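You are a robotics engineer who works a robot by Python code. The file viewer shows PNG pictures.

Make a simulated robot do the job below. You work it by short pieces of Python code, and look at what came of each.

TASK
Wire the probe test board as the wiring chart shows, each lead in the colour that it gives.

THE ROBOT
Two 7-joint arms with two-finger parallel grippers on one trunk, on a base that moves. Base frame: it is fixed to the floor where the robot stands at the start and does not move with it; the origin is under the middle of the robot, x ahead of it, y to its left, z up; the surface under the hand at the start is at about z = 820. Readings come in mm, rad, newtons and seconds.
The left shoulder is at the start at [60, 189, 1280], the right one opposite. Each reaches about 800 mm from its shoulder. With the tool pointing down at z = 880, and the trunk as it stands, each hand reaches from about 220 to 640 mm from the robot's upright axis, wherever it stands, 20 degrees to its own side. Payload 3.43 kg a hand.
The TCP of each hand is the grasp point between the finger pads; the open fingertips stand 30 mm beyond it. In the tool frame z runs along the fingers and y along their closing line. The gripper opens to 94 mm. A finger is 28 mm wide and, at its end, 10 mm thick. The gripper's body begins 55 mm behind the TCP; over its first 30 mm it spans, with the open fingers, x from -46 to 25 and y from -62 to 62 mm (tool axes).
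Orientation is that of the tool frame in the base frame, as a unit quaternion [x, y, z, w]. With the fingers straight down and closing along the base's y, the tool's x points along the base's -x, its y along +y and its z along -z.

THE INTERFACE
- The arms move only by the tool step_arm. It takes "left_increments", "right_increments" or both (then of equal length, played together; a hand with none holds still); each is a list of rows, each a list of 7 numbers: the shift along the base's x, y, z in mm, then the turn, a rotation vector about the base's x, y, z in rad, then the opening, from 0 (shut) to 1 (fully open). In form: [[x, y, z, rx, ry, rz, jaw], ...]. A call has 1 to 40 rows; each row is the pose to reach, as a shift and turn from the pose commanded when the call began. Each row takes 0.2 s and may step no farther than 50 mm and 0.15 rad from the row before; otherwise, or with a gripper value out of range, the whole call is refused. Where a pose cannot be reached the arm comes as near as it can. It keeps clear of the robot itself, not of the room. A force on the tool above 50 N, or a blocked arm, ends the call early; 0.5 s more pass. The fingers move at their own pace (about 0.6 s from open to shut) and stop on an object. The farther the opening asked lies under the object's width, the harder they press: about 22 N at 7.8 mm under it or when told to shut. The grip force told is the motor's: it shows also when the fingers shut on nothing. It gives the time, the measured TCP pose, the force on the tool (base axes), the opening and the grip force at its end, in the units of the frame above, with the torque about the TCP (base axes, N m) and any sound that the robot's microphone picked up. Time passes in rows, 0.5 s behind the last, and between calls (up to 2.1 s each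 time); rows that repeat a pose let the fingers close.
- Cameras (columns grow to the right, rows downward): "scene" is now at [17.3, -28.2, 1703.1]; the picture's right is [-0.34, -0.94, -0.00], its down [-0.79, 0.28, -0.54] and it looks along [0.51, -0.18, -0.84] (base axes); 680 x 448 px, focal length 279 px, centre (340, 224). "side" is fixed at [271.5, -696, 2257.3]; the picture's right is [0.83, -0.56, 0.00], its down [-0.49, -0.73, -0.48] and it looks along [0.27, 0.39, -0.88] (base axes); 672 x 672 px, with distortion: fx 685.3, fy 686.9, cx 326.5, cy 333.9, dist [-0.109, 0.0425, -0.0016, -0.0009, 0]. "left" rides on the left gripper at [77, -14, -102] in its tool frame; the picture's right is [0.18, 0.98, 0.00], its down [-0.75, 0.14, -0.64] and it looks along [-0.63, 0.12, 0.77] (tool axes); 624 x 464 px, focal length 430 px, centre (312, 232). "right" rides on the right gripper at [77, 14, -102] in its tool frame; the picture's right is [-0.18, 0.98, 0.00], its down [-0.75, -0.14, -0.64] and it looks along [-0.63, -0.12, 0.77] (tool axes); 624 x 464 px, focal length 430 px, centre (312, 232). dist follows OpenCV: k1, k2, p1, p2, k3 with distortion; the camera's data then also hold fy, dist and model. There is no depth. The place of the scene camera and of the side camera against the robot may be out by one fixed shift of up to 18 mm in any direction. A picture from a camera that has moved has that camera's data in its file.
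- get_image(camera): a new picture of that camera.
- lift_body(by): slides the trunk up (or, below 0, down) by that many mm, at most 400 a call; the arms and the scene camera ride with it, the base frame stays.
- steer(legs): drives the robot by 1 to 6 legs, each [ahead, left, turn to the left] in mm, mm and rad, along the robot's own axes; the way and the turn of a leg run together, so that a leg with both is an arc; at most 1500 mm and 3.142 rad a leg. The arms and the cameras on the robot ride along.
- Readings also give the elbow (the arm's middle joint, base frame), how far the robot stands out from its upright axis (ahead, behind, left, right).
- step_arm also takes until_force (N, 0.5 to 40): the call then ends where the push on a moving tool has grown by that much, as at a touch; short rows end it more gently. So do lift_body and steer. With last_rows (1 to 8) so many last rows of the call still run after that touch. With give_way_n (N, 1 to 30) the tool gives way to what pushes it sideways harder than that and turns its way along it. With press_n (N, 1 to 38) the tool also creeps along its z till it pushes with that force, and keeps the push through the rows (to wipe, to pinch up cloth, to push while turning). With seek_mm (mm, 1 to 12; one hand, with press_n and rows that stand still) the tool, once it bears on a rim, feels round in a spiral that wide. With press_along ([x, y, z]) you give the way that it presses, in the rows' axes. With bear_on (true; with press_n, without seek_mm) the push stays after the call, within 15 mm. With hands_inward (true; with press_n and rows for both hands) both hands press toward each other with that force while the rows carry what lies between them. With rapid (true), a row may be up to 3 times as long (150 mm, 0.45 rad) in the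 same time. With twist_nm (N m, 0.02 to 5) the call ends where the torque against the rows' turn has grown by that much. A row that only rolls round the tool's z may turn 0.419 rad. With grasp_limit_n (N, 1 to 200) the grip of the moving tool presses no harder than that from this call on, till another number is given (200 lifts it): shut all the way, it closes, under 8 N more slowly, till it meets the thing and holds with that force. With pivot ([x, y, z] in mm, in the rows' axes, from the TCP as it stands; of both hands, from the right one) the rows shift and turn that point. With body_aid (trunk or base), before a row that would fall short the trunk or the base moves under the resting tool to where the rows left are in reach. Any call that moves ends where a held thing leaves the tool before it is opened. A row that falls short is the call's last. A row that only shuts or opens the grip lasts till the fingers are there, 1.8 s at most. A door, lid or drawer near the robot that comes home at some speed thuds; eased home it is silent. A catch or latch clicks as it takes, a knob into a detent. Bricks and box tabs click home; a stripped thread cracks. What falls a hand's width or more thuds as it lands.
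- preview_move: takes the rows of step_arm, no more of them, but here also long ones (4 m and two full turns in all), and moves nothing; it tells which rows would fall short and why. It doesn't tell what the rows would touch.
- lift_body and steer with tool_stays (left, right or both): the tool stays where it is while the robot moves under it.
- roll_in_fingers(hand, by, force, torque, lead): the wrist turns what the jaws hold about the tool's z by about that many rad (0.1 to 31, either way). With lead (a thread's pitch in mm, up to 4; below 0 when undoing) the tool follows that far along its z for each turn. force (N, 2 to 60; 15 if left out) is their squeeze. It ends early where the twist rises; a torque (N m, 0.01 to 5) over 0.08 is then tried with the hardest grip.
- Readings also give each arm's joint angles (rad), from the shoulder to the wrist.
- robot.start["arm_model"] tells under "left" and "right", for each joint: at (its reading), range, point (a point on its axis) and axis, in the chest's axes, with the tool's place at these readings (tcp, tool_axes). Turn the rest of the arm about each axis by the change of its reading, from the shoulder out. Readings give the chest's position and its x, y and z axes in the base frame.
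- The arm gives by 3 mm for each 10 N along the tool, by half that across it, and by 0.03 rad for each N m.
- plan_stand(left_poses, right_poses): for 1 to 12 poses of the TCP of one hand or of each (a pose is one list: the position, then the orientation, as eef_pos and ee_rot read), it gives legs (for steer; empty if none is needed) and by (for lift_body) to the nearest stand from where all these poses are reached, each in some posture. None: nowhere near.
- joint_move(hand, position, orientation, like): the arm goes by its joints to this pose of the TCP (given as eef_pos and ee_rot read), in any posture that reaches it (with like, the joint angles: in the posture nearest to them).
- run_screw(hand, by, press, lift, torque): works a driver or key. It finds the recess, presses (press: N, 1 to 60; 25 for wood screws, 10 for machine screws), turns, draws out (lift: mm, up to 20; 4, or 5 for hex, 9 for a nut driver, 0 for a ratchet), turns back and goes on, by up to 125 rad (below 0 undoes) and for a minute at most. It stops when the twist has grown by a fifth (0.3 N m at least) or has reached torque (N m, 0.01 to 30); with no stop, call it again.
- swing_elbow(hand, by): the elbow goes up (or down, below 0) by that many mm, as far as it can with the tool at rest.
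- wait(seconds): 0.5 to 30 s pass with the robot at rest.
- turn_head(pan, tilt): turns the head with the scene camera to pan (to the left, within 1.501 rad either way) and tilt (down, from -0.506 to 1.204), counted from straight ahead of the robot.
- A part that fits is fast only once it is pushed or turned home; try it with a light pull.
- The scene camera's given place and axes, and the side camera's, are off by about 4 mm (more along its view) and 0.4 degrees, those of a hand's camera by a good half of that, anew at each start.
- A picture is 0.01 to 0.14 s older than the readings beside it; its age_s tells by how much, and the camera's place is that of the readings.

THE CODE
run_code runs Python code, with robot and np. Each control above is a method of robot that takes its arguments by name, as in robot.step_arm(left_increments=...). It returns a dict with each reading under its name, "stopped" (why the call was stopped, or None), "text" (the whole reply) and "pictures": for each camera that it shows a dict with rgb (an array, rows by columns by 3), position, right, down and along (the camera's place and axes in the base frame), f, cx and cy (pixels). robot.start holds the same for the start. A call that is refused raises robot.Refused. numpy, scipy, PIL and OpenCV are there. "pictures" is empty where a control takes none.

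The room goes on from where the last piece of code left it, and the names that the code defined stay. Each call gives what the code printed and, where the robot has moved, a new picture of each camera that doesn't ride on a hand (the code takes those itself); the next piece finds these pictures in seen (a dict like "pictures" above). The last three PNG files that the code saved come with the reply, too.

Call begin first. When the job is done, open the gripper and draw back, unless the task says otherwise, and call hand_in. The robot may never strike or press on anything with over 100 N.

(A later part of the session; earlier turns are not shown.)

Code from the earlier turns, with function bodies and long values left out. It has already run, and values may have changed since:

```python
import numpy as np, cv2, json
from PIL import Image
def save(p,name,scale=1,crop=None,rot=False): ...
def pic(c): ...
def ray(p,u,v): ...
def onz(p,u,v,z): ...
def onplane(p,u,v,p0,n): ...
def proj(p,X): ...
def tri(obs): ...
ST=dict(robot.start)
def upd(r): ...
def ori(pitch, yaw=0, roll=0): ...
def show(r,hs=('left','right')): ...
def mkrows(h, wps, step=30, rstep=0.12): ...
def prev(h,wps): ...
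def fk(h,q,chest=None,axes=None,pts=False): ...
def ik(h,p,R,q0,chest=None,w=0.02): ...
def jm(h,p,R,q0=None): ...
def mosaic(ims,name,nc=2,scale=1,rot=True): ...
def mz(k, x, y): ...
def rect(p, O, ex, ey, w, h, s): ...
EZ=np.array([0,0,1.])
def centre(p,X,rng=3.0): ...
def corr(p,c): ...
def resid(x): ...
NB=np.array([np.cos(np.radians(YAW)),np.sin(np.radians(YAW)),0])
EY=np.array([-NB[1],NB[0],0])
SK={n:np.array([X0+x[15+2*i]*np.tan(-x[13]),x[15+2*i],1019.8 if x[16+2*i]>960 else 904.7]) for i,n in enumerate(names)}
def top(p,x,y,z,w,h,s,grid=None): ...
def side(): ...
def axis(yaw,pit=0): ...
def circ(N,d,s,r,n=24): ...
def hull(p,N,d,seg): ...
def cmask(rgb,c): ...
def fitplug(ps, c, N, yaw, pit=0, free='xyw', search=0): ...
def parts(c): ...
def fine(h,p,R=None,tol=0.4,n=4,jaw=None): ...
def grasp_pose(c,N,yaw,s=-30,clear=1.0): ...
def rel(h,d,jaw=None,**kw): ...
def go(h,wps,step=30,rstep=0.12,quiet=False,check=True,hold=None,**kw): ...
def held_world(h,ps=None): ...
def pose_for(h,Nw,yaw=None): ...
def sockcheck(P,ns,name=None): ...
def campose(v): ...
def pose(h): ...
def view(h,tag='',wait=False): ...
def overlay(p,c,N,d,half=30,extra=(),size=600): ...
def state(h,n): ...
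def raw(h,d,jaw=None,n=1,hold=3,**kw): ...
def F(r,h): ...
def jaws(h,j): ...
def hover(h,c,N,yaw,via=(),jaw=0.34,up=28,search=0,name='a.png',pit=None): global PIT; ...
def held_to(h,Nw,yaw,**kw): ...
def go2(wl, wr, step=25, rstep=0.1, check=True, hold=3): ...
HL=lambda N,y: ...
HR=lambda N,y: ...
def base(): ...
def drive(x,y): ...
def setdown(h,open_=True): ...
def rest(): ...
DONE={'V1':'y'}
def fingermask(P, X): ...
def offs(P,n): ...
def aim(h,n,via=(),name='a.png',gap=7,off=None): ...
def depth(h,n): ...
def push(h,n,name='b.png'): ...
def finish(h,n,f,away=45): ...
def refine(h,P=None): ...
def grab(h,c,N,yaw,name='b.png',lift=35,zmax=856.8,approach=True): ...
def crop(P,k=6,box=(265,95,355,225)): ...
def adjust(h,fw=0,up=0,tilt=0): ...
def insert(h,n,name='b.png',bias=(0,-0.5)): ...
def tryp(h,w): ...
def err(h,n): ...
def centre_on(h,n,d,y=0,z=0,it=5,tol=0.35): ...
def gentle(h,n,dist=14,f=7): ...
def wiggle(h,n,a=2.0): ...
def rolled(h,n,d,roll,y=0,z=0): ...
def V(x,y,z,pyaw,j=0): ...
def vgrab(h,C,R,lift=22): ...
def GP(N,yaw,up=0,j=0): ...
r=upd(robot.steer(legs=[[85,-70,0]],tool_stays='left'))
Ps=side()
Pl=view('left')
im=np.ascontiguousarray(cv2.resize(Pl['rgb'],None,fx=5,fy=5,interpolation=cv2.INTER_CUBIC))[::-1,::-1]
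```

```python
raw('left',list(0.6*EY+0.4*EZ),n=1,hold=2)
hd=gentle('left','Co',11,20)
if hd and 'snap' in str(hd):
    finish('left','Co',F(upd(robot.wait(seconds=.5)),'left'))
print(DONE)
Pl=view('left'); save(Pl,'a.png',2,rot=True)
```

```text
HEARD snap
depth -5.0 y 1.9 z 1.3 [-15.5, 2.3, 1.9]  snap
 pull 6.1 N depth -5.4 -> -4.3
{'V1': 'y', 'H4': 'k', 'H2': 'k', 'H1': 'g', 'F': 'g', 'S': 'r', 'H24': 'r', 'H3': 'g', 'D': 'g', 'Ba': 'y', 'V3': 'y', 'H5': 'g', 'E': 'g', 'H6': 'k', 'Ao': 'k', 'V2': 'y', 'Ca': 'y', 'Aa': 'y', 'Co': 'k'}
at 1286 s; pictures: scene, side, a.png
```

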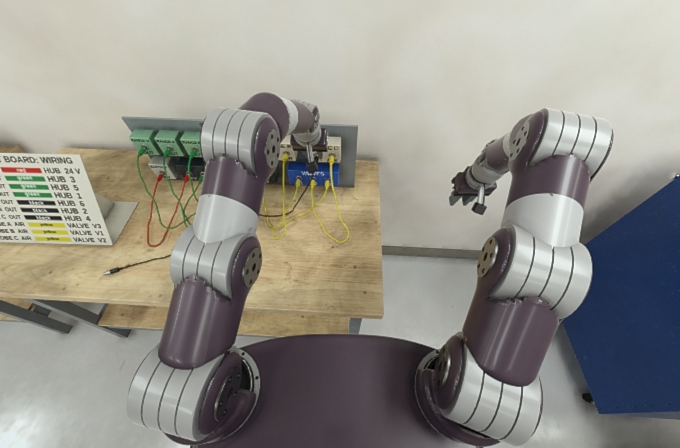

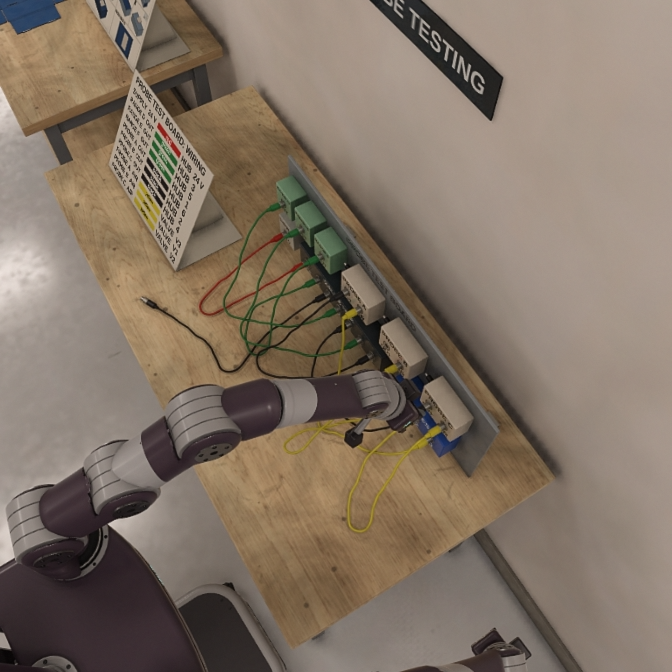

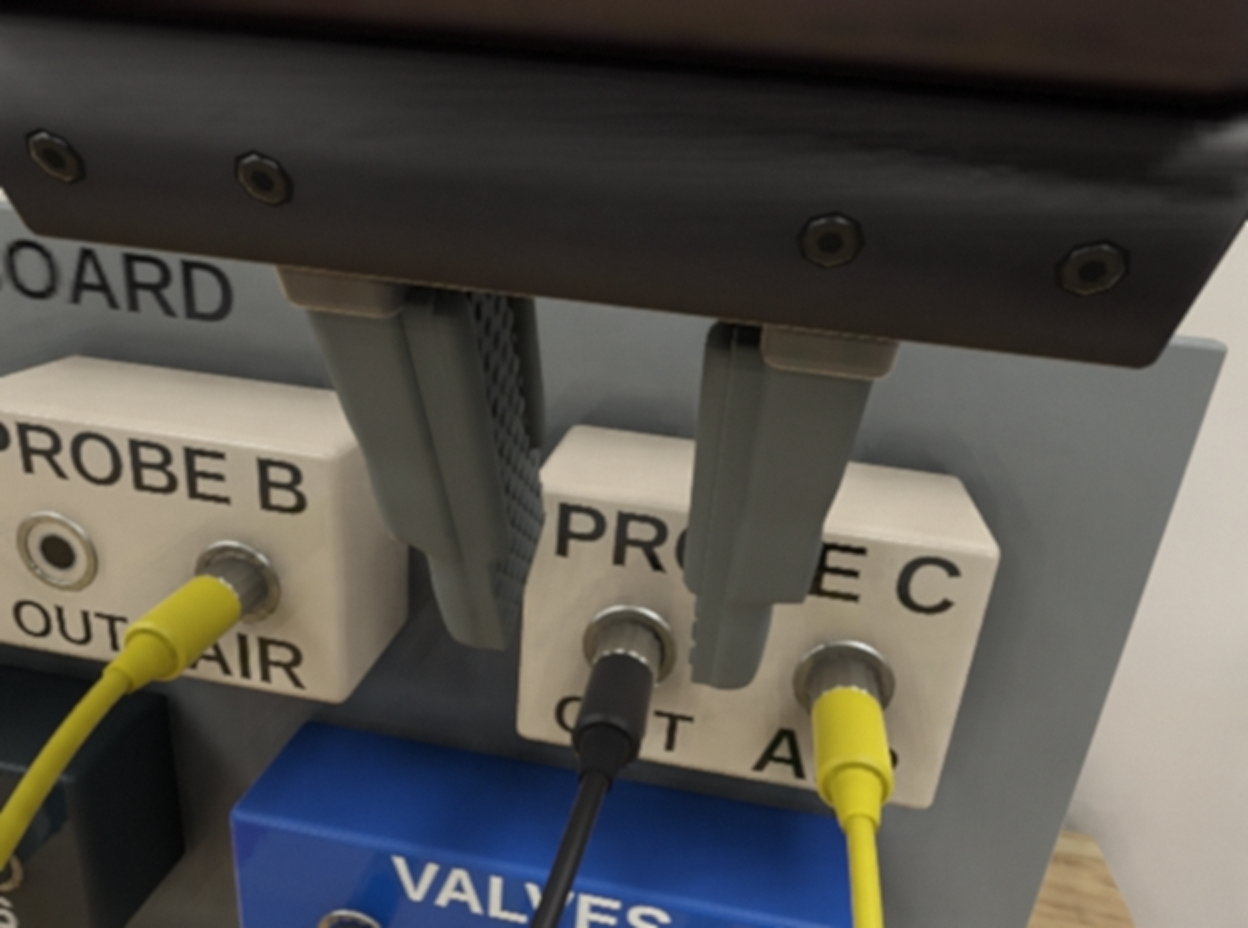

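```python
p,R=pose('left')
go('left',[(p+np.array([-40,0,40]),R,0.32),(np.array([590,-340,1170.]),ori(22,0),0.3)],quiet=True)
drive(-115,-460)
upd(robot.lift_body(by=70))
go2([(np.array([440,-130,1240.]),ori(18,0),0.3)],[(np.array([380,-600,1100.]),ori(8,0),0.3)])
drive(-110,110)
print(pose('left')[0],pose('right')[0],ST['chest position'])
Ps=side()
im=top(Ps,400,240,827,200,200,4,grid=20); Image.fromarray(im).save('a.png')
Pc=pic('scene'); save(Pc,'b.png',4,crop=(270,110,560,290))
```

```text
base [-117.0, -461.4, 0.0] None 
t 1294.7 stopped None
  left [439.9, -131.3, 1242.7] pitch 17.9 roll 0.0 yaw -0.0 F [-0.4, -0.3, 0.6] T [-0.03, -0.02, 0.0] w 28.7 g 0.1
  right [376.1, -598.3, 1100.1] pitch 8.1 roll -0.1 yaw 0.2 F [0.5, -0.2, -1.4] T [0.02, -0.01, -0.05] w 28.1 g 0.0
   [0.305, 0.688, -0.246, 1.641, 0.138, 0.761, -0.398] [-0.117, 0.583, 0.201, 1.772, -0.049, 0.445, 0.164] 
base [-118.3, 113.6, 0.014] None 
[ 437.678  445.01  1241.482] [ 377.912  -22.922 1099.935] [-113.3, 110.8, 1288.8]
at 1298 s; pictures: scene, side, a.png, b.png
```

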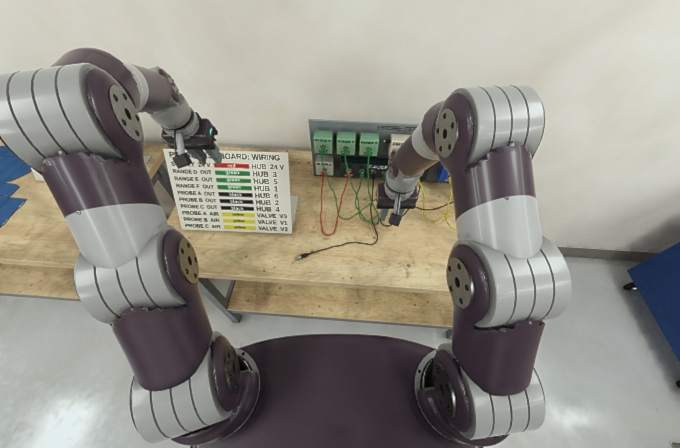

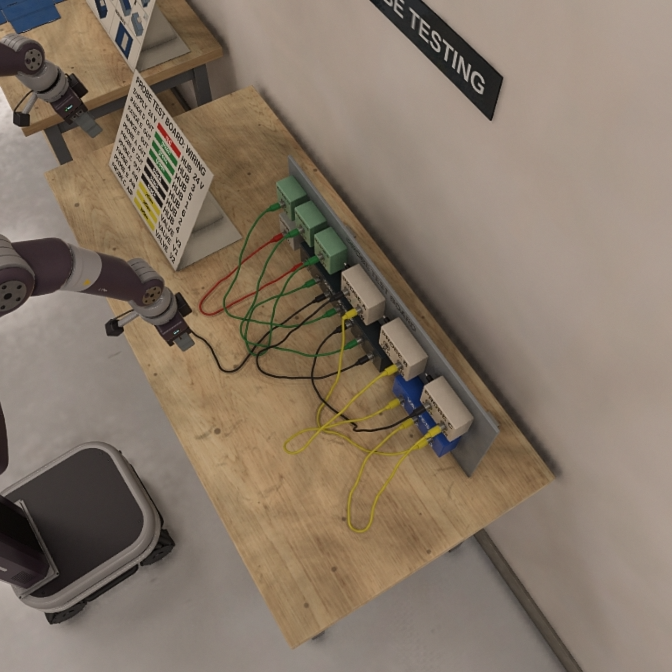

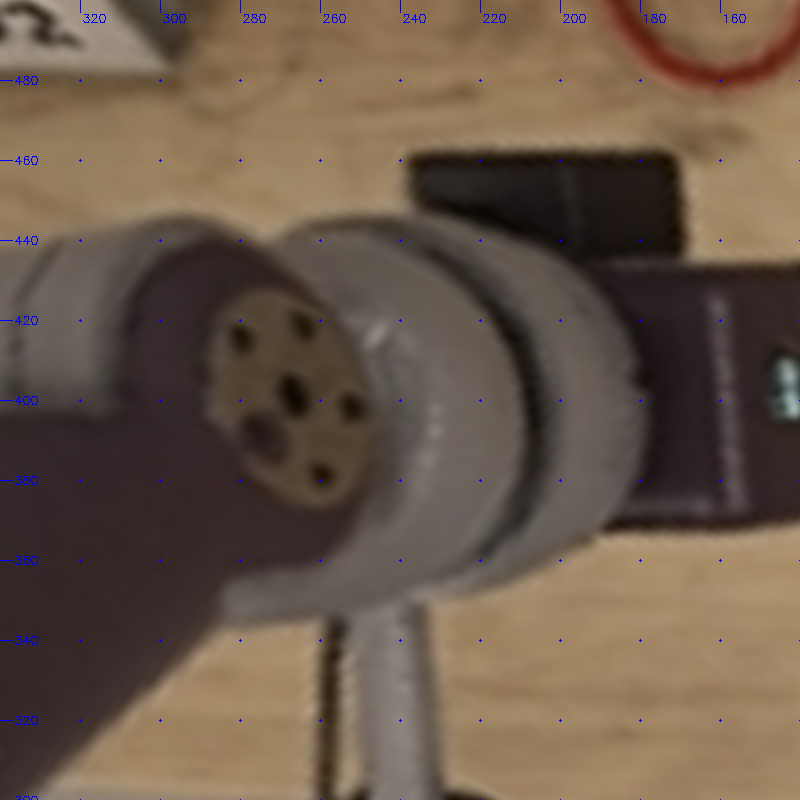

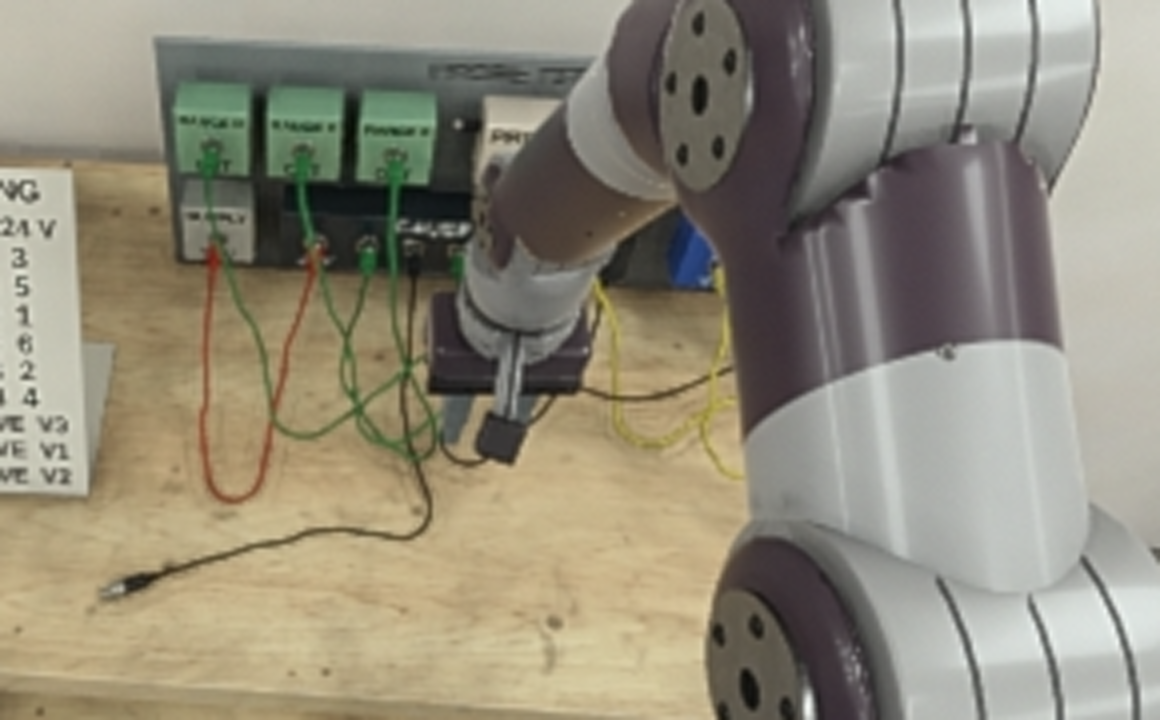

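```python
a=onz(Pc,298,257.6,829); b=onz(Pc,308.5,254.2,829); print(a,b,np.degrees(np.arctan2(*(a-b)[1::-1])))
yn=110; Nn=np.array([a[0],a[1],829.1]); C=Nn-20*axis(yn)
wps=[(np.array([375,120,1010.]),ori(0,-35),0.4),(np.array([C[0],C[1],935.]),ori(0,yn-180),0.4),(np.array([C[0],C[1],890.]),ori(0,yn-180),0.4)]
sw=[V(C[0],C[1],853,yn),V(310,190,880,135),V(255,70,880,165),V(250,-70,880,195),V(275,-200,880,220),V(325,-315,875,233),V(368,-385,868,240)]
t=prev('right',wps+sw)
if 'every row' in t['text']:
    go('right',wps)
    Pr=view('right'); save(Pr,'a.png',2,rot=True)
    im=top(Pr,C[0],C[1],829.1,100,100,7,grid=10); Image.fromarray(im).save('b.png')
```

```text
[395.449 270.026 829.   ] [409.865 233.385 829.   ] 111.47720253846647
right hand would fall short: row 5, 6 (row 5: joint 6 at its end (1 is at the shoulder); short by 11.0 mm and 0.0 rad; another posture of the arm reaches the last pose; with body_aid the robot looks for a place from which the rows are in reach)
at 1298 s; pictures: scene, side
```

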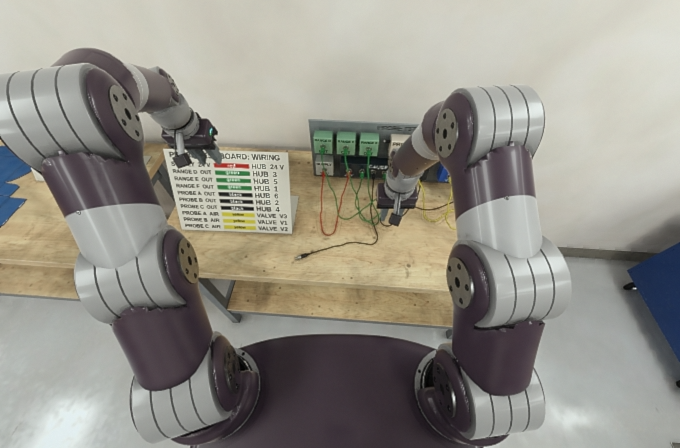

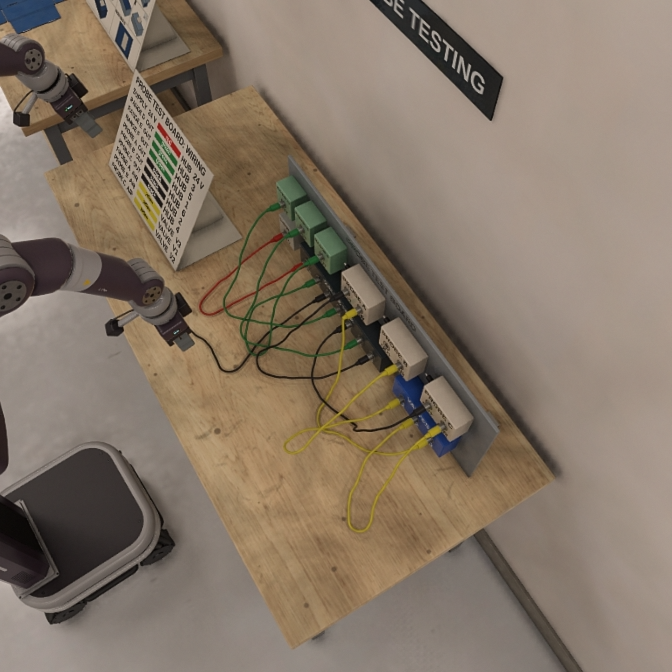

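```python
drive(-78,115)
t=prev('right',wps+sw)
if 'every row' in t['text']:
    go('right',wps)
    Pr=view('right'); save(Pr,'a.png',2,rot=True)
    im=top(Pr,C[0],C[1],829.1,100,100,7,grid=10); Image.fromarray(im).save('b.png')
```

```text
base [-74.2, 114.8, -0.005] None 
every row is in reach
t 1303.1 stopped None
  right [397.9, 252.1, 887.0] pitch 0.2 roll -0.1 yaw -70.0 F [1.3, -0.2, -0.3] T [-0.01, -0.03, -0.02] w 38.0 g 0.0
at 1303 s; pictures: scene, side, a.png, b.png
```

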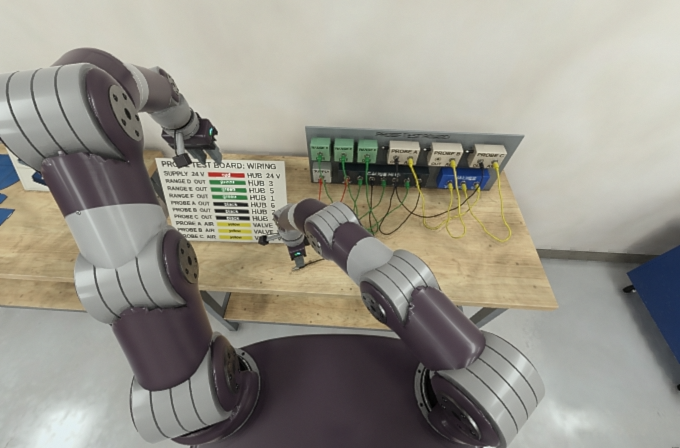

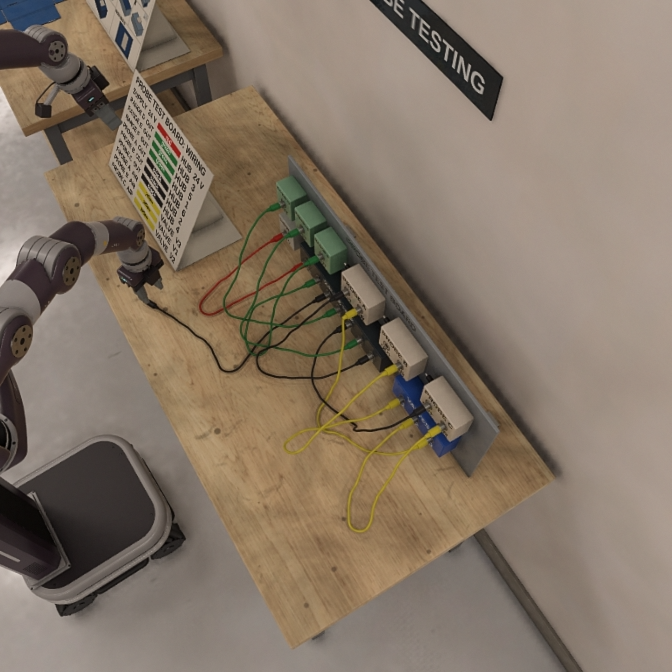

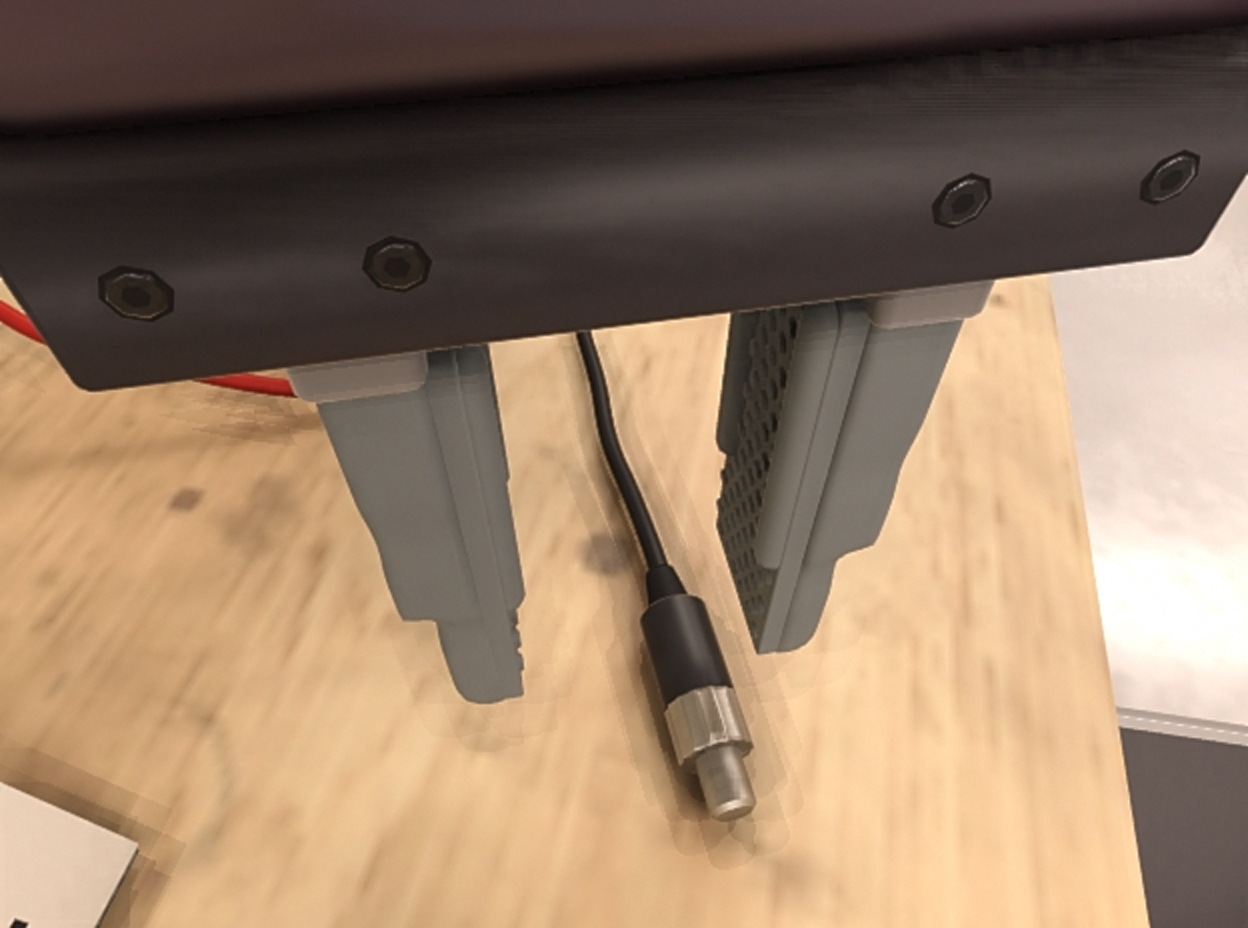

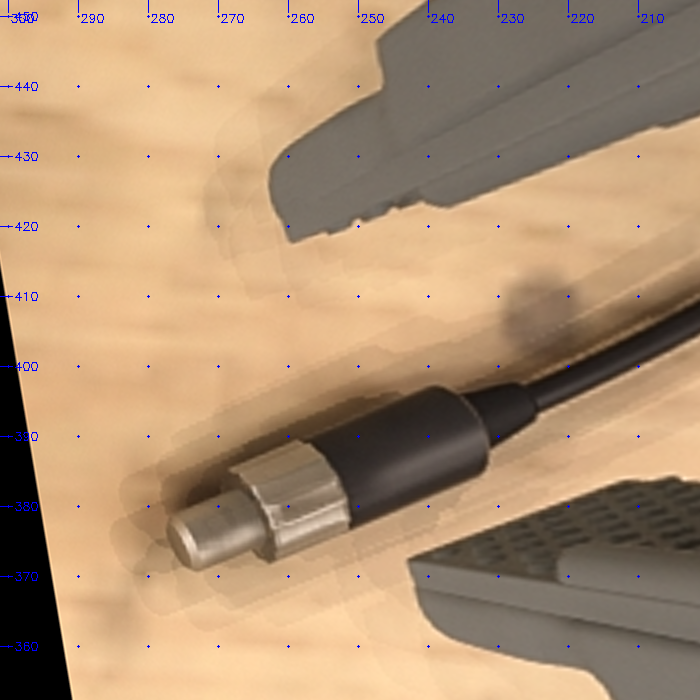

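```python
go('right',[(np.array([386.3,247,882.]),ori(0,-68),0.36)],quiet=True)
vgrab('right',(386.3,247),ori(0,-68))
go('right',sw[1:4],step=18,rstep=0.1)
Ps=side(); save(Ps,'b.png',3,crop=(130,250,450,560))
```

```text
touch z 851.3 True
width 13.8 21.6
t 1316.0 stopped None
  right [249.8, -72.2, 879.7] pitch -0.5 roll -0.1 yaw 14.7 F [0.1, 0.3, -0.7] T [0.01, 0.02, -0.03] w 13.9 g 22.2
at 1316 s; pictures: scene, side, b.png
```

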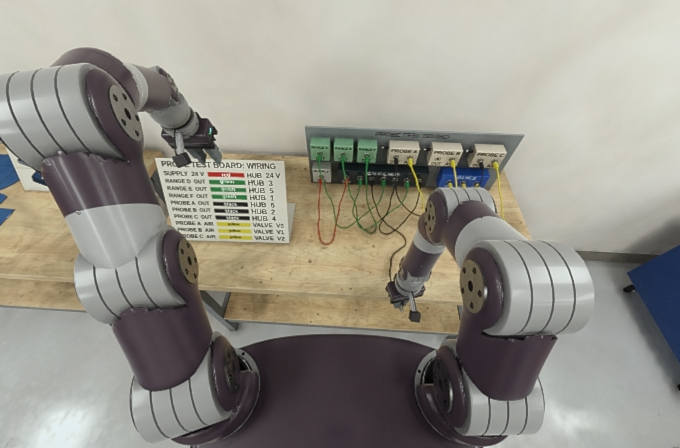

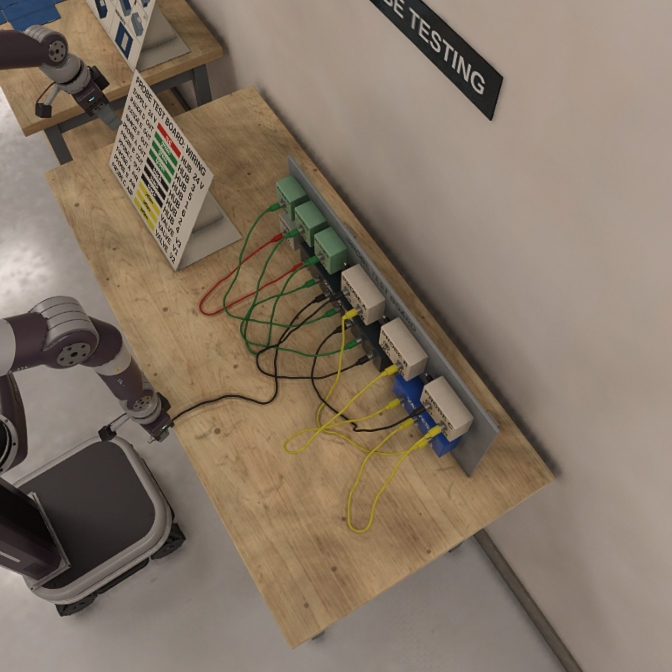

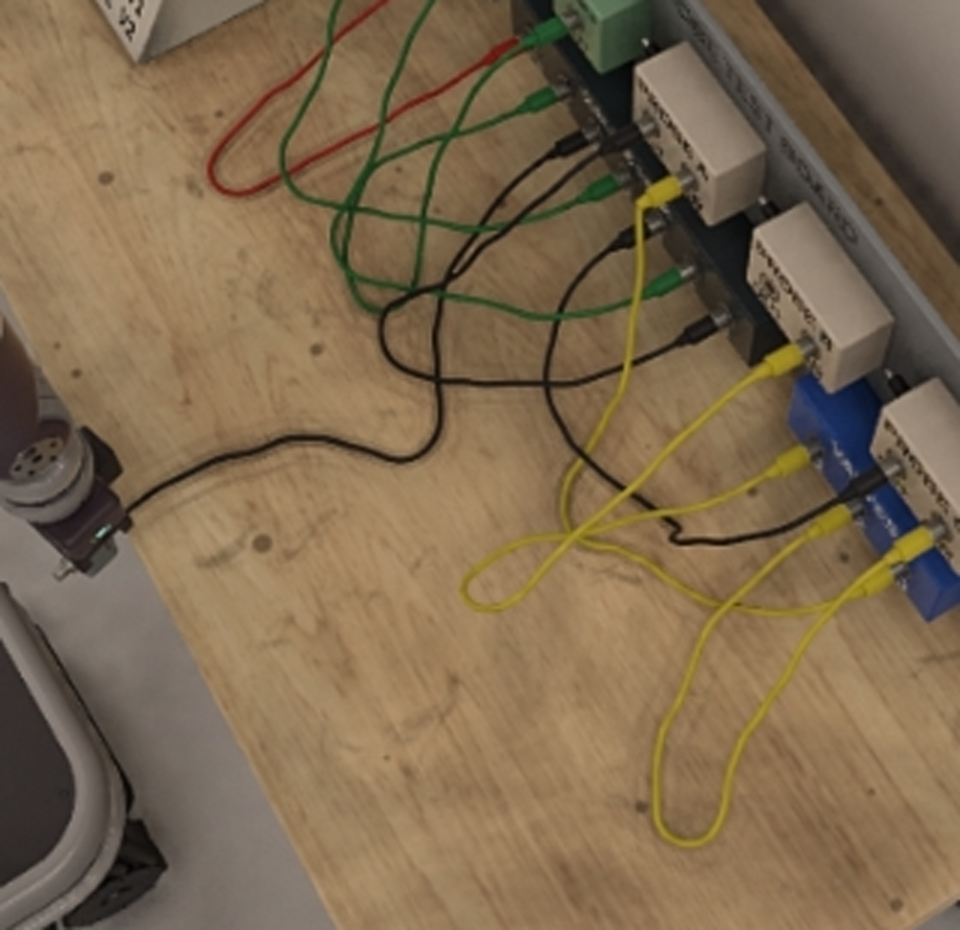

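```python
go('right',[V(275,-200,880,220),V(325,-310,875,233),V(372,-375,868,240)],step=16,rstep=0.1)
Ps=side(); save(Ps,'b.png',3,crop=(170,260,490,600))
Pc=pic('scene'); save(Pc,'a.png',4,crop=(290,110,560,310))
```

```text
t 1322.1 stopped None
  right [370.7, -375.5, 864.6] pitch -0.1 roll 0.1 yaw 60.0 F [0.0, 1.1, -0.9] T [-0.01, -0.02, 0.02] w 13.9 g 22.1
at 1322 s; pictures: scene, side, b.png, a.png
```

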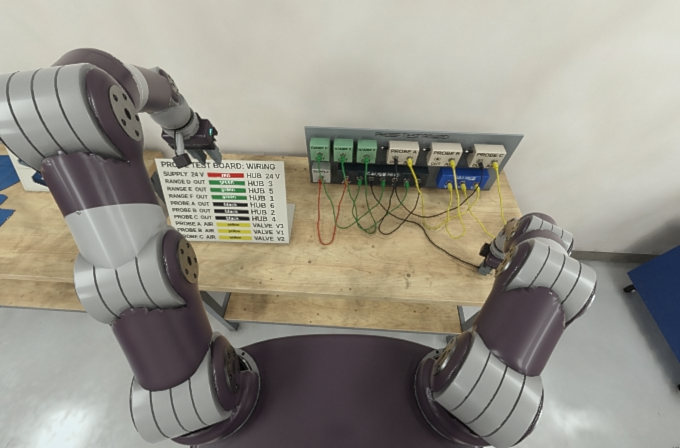

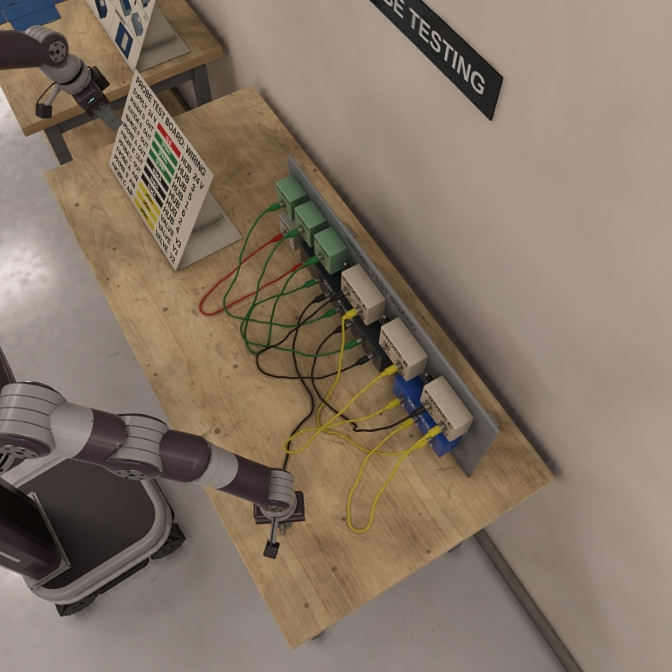

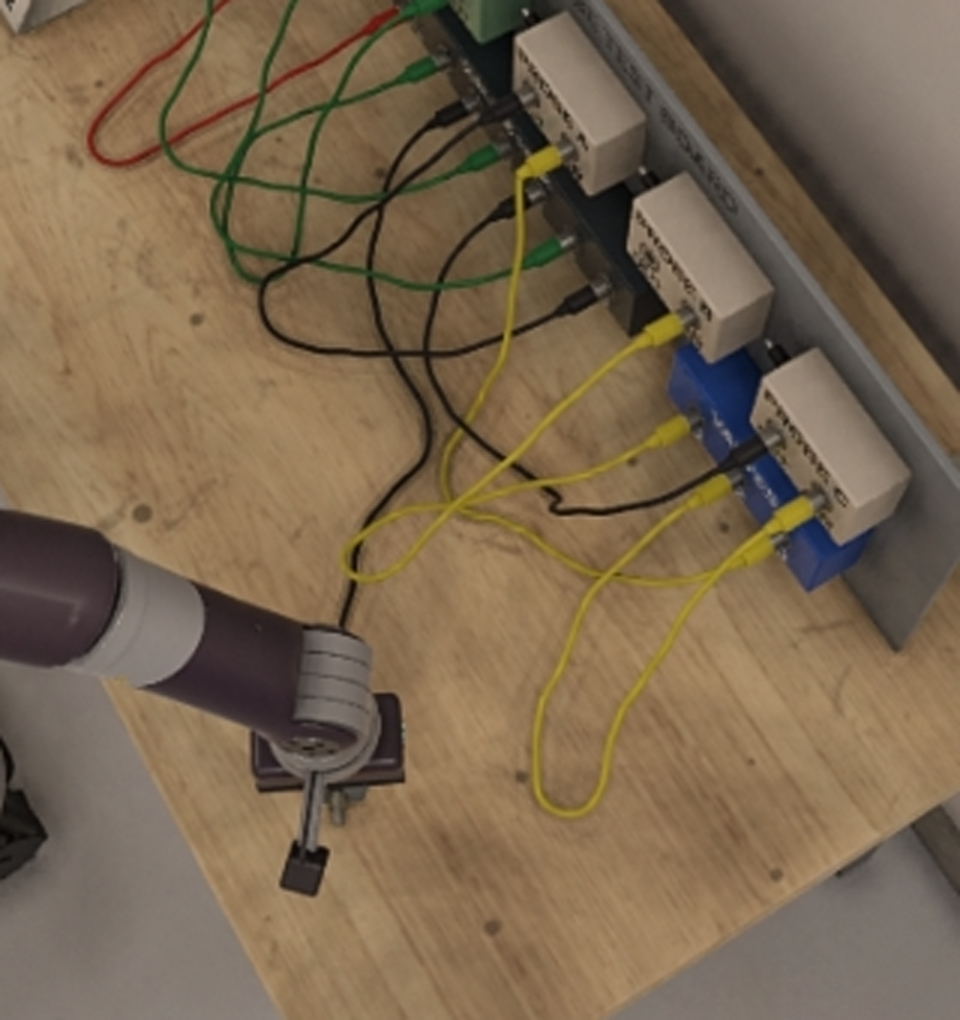

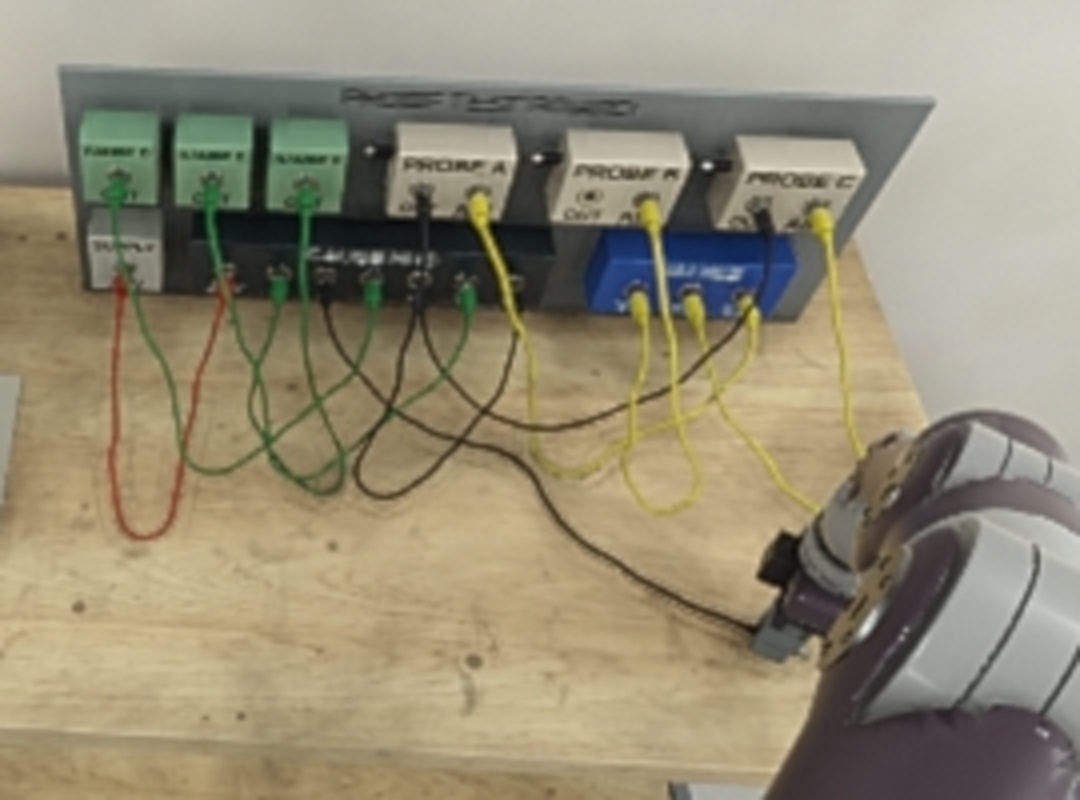

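```python
go('right',[V(358,-388,866,239)],step=10,quiet=True)
r=upd(robot.steer(legs=[[-45,-400,0]],tool_stays='right')); print(r['stopped'],base(),pose('right')[0],pose('left')[0])
r=raw('right',[0,0,-20],n=12,hold=0,until_force=2.5)
upd(robot.wait(seconds=.5)); print(pose('right')[0], bool(r['stopped']))
raw('right',[0,0,0.8],n=1,hold=0)
jaws('right',0.6)
P1=view('right')
upd(robot.wait(seconds=4))
P2=view('right')
Image.fromarray(np.hstack([P1['rgb'][::-1,::-1],P2['rgb'][::-1,::-1]])).save('a.png')
```

```text
None [-121.    -278.3     -0.004] [ 358.304 -382.29   865.948] [ 437.95    45.436 1240.854]
[ 359.054 -381.597  851.528] True
at 1341 s; pictures: scene, side, a.png
```

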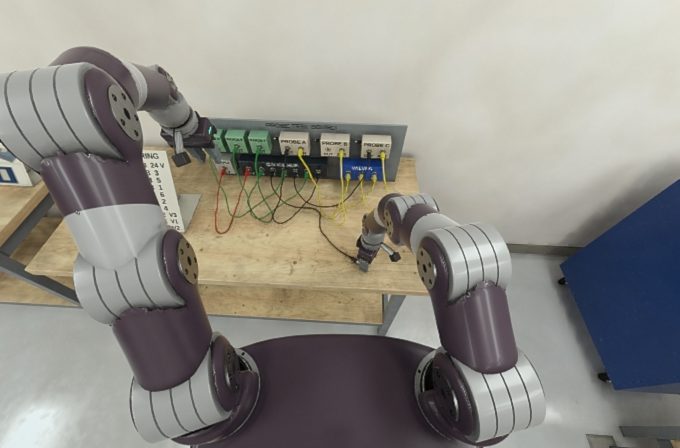

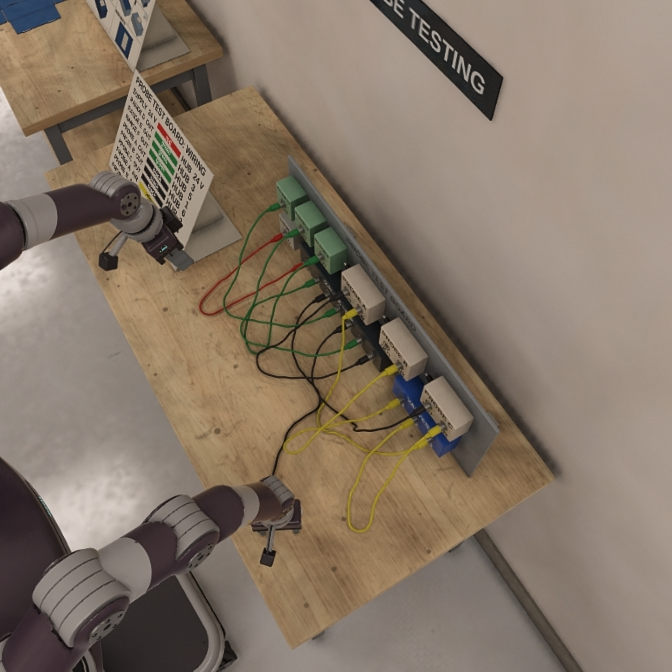

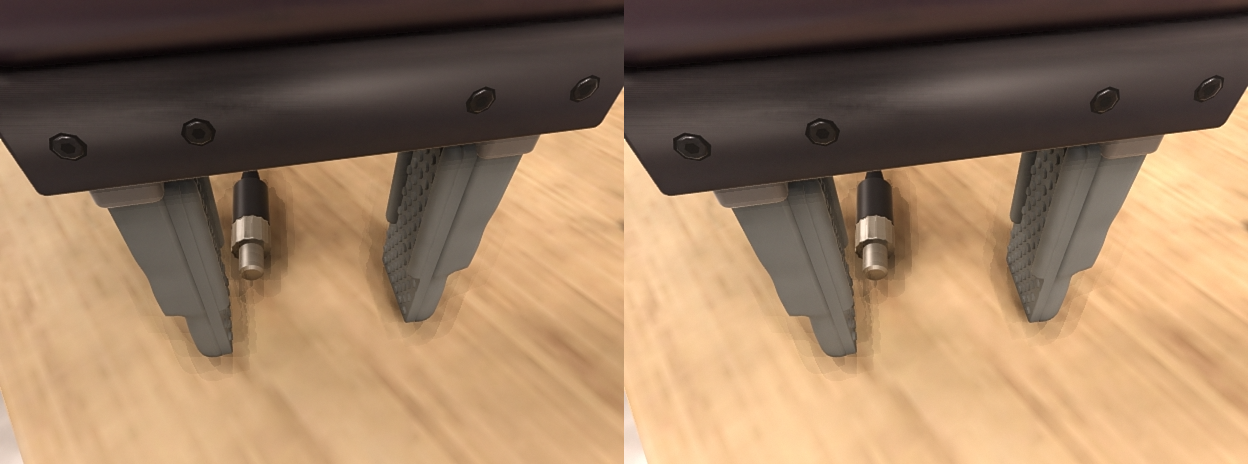

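```python
p,R=pose('right')
go('right',[(p+np.array([0,0,60]),R,0.6),(np.array([380,-520,1000.]),ori(5,30),0.3),(np.array([440,-640,1090.]),ori(15,0),0.3)],quiet=True)
Ps=side()
res=fitplug([Ps],'k',np.array([355,-360,829.1]),-128,search=12); print(res)
upd(robot.wait(seconds=1)); Ps=side()
res=fitplug([Ps],'k',res[0],res[1],search=4); print(res)
im=top(Ps,420,-310,827,240,240,3,grid=20); Image.fromarray(im).save('a.png')
Pc=pic('scene'); save(Pc,'b.png',4,crop=(240,110,460,310))
```

```text
(array([ 358.026, -349.376,  829.1  ]), np.float64(-127.94123428553351), 0, np.float64(218.5307472365663))
(array([ 357.942, -349.433,  829.1  ]), np.float64(-128.15922584943857), 0, np.float64(219.08492800869328))
at 1346 s; pictures: scene, side, a.png, b.png
```

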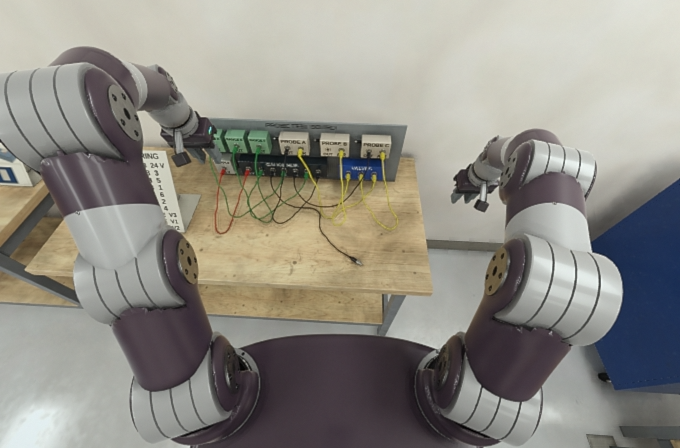

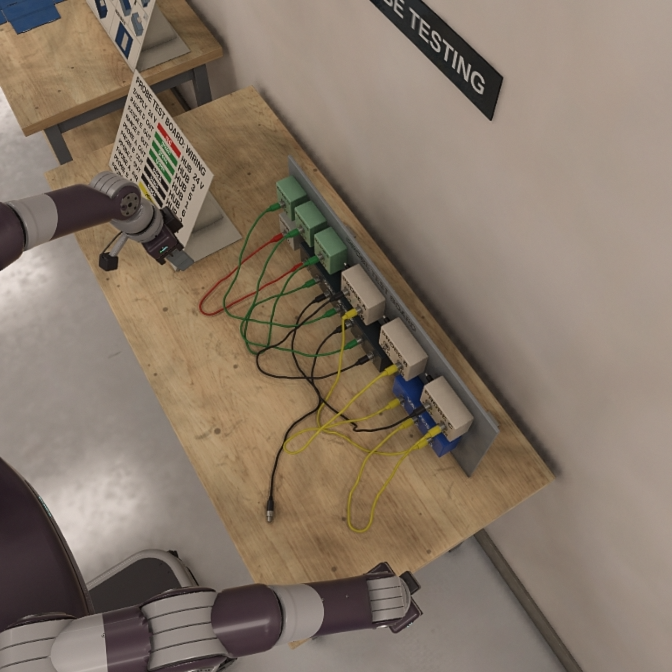

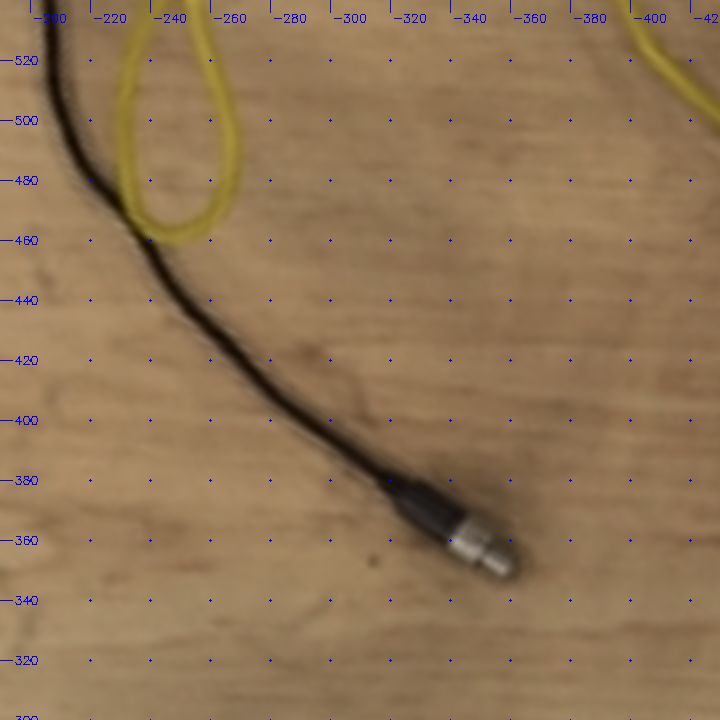

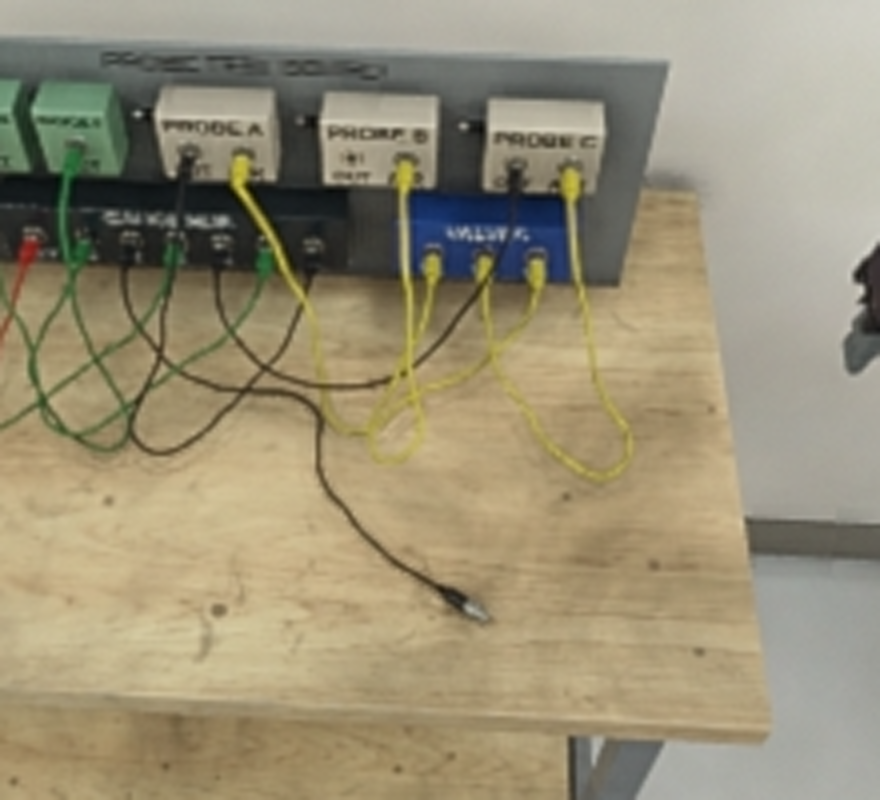

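```python
print(tri([(Ps,289.5,451),(Pc,338.25,225.3)]))
Ntrue=res[0].copy(); yt=-126.5
Cc=Ntrue-22*axis(yt); Np=Cc+22*axis(-110)
viaL=[(np.array([420,-100,1150.]),ori(18,-20),0.42),(np.array([385,-250,1030.]),ori(18,-60),0.42),(np.array([372,-315,950.]),ori(24,-100),0.42)]
carry=[GP(Np,-110,32),GP(Np,-110,0),GP((385,-300),-85,40),GP((420,-240),-55,80),GP((480,-215),-25,150),GP((560,-225),-10,195)]
t=prev('left',viaL+carry)
if 'every row' in t['text']:
    go('left',viaL[:2],quiet=True)
    go('left',viaL[2:]+[GP(Np,-110,32,0.42)],quiet=True)
    Pl=view('left')
    res=fitplug([Pl],'k',Ntrue,yt,search=4); print(res)
    save(Pl,'a.png',1.5,rot=True)
    Image.fromarray(np.hstack([overlay(Pl,'k',res[0],axis(res[1]),half=40),overlay(Pl,'k',Ntrue,axis(yt),half=40)])).save('b.png')
```

```text
(array([ 457.004, -281.129,  927.399]), [array([-0.3, -3.7]), array([1.8, 1.2])])
every row is in reach
(array([ 356.253, -350.098,  829.1  ]), np.float64(-125.8395776111282), 0, np.float64(244.70449421025606))
at 1352 s; pictures: scene, side, a.png, b.png
```

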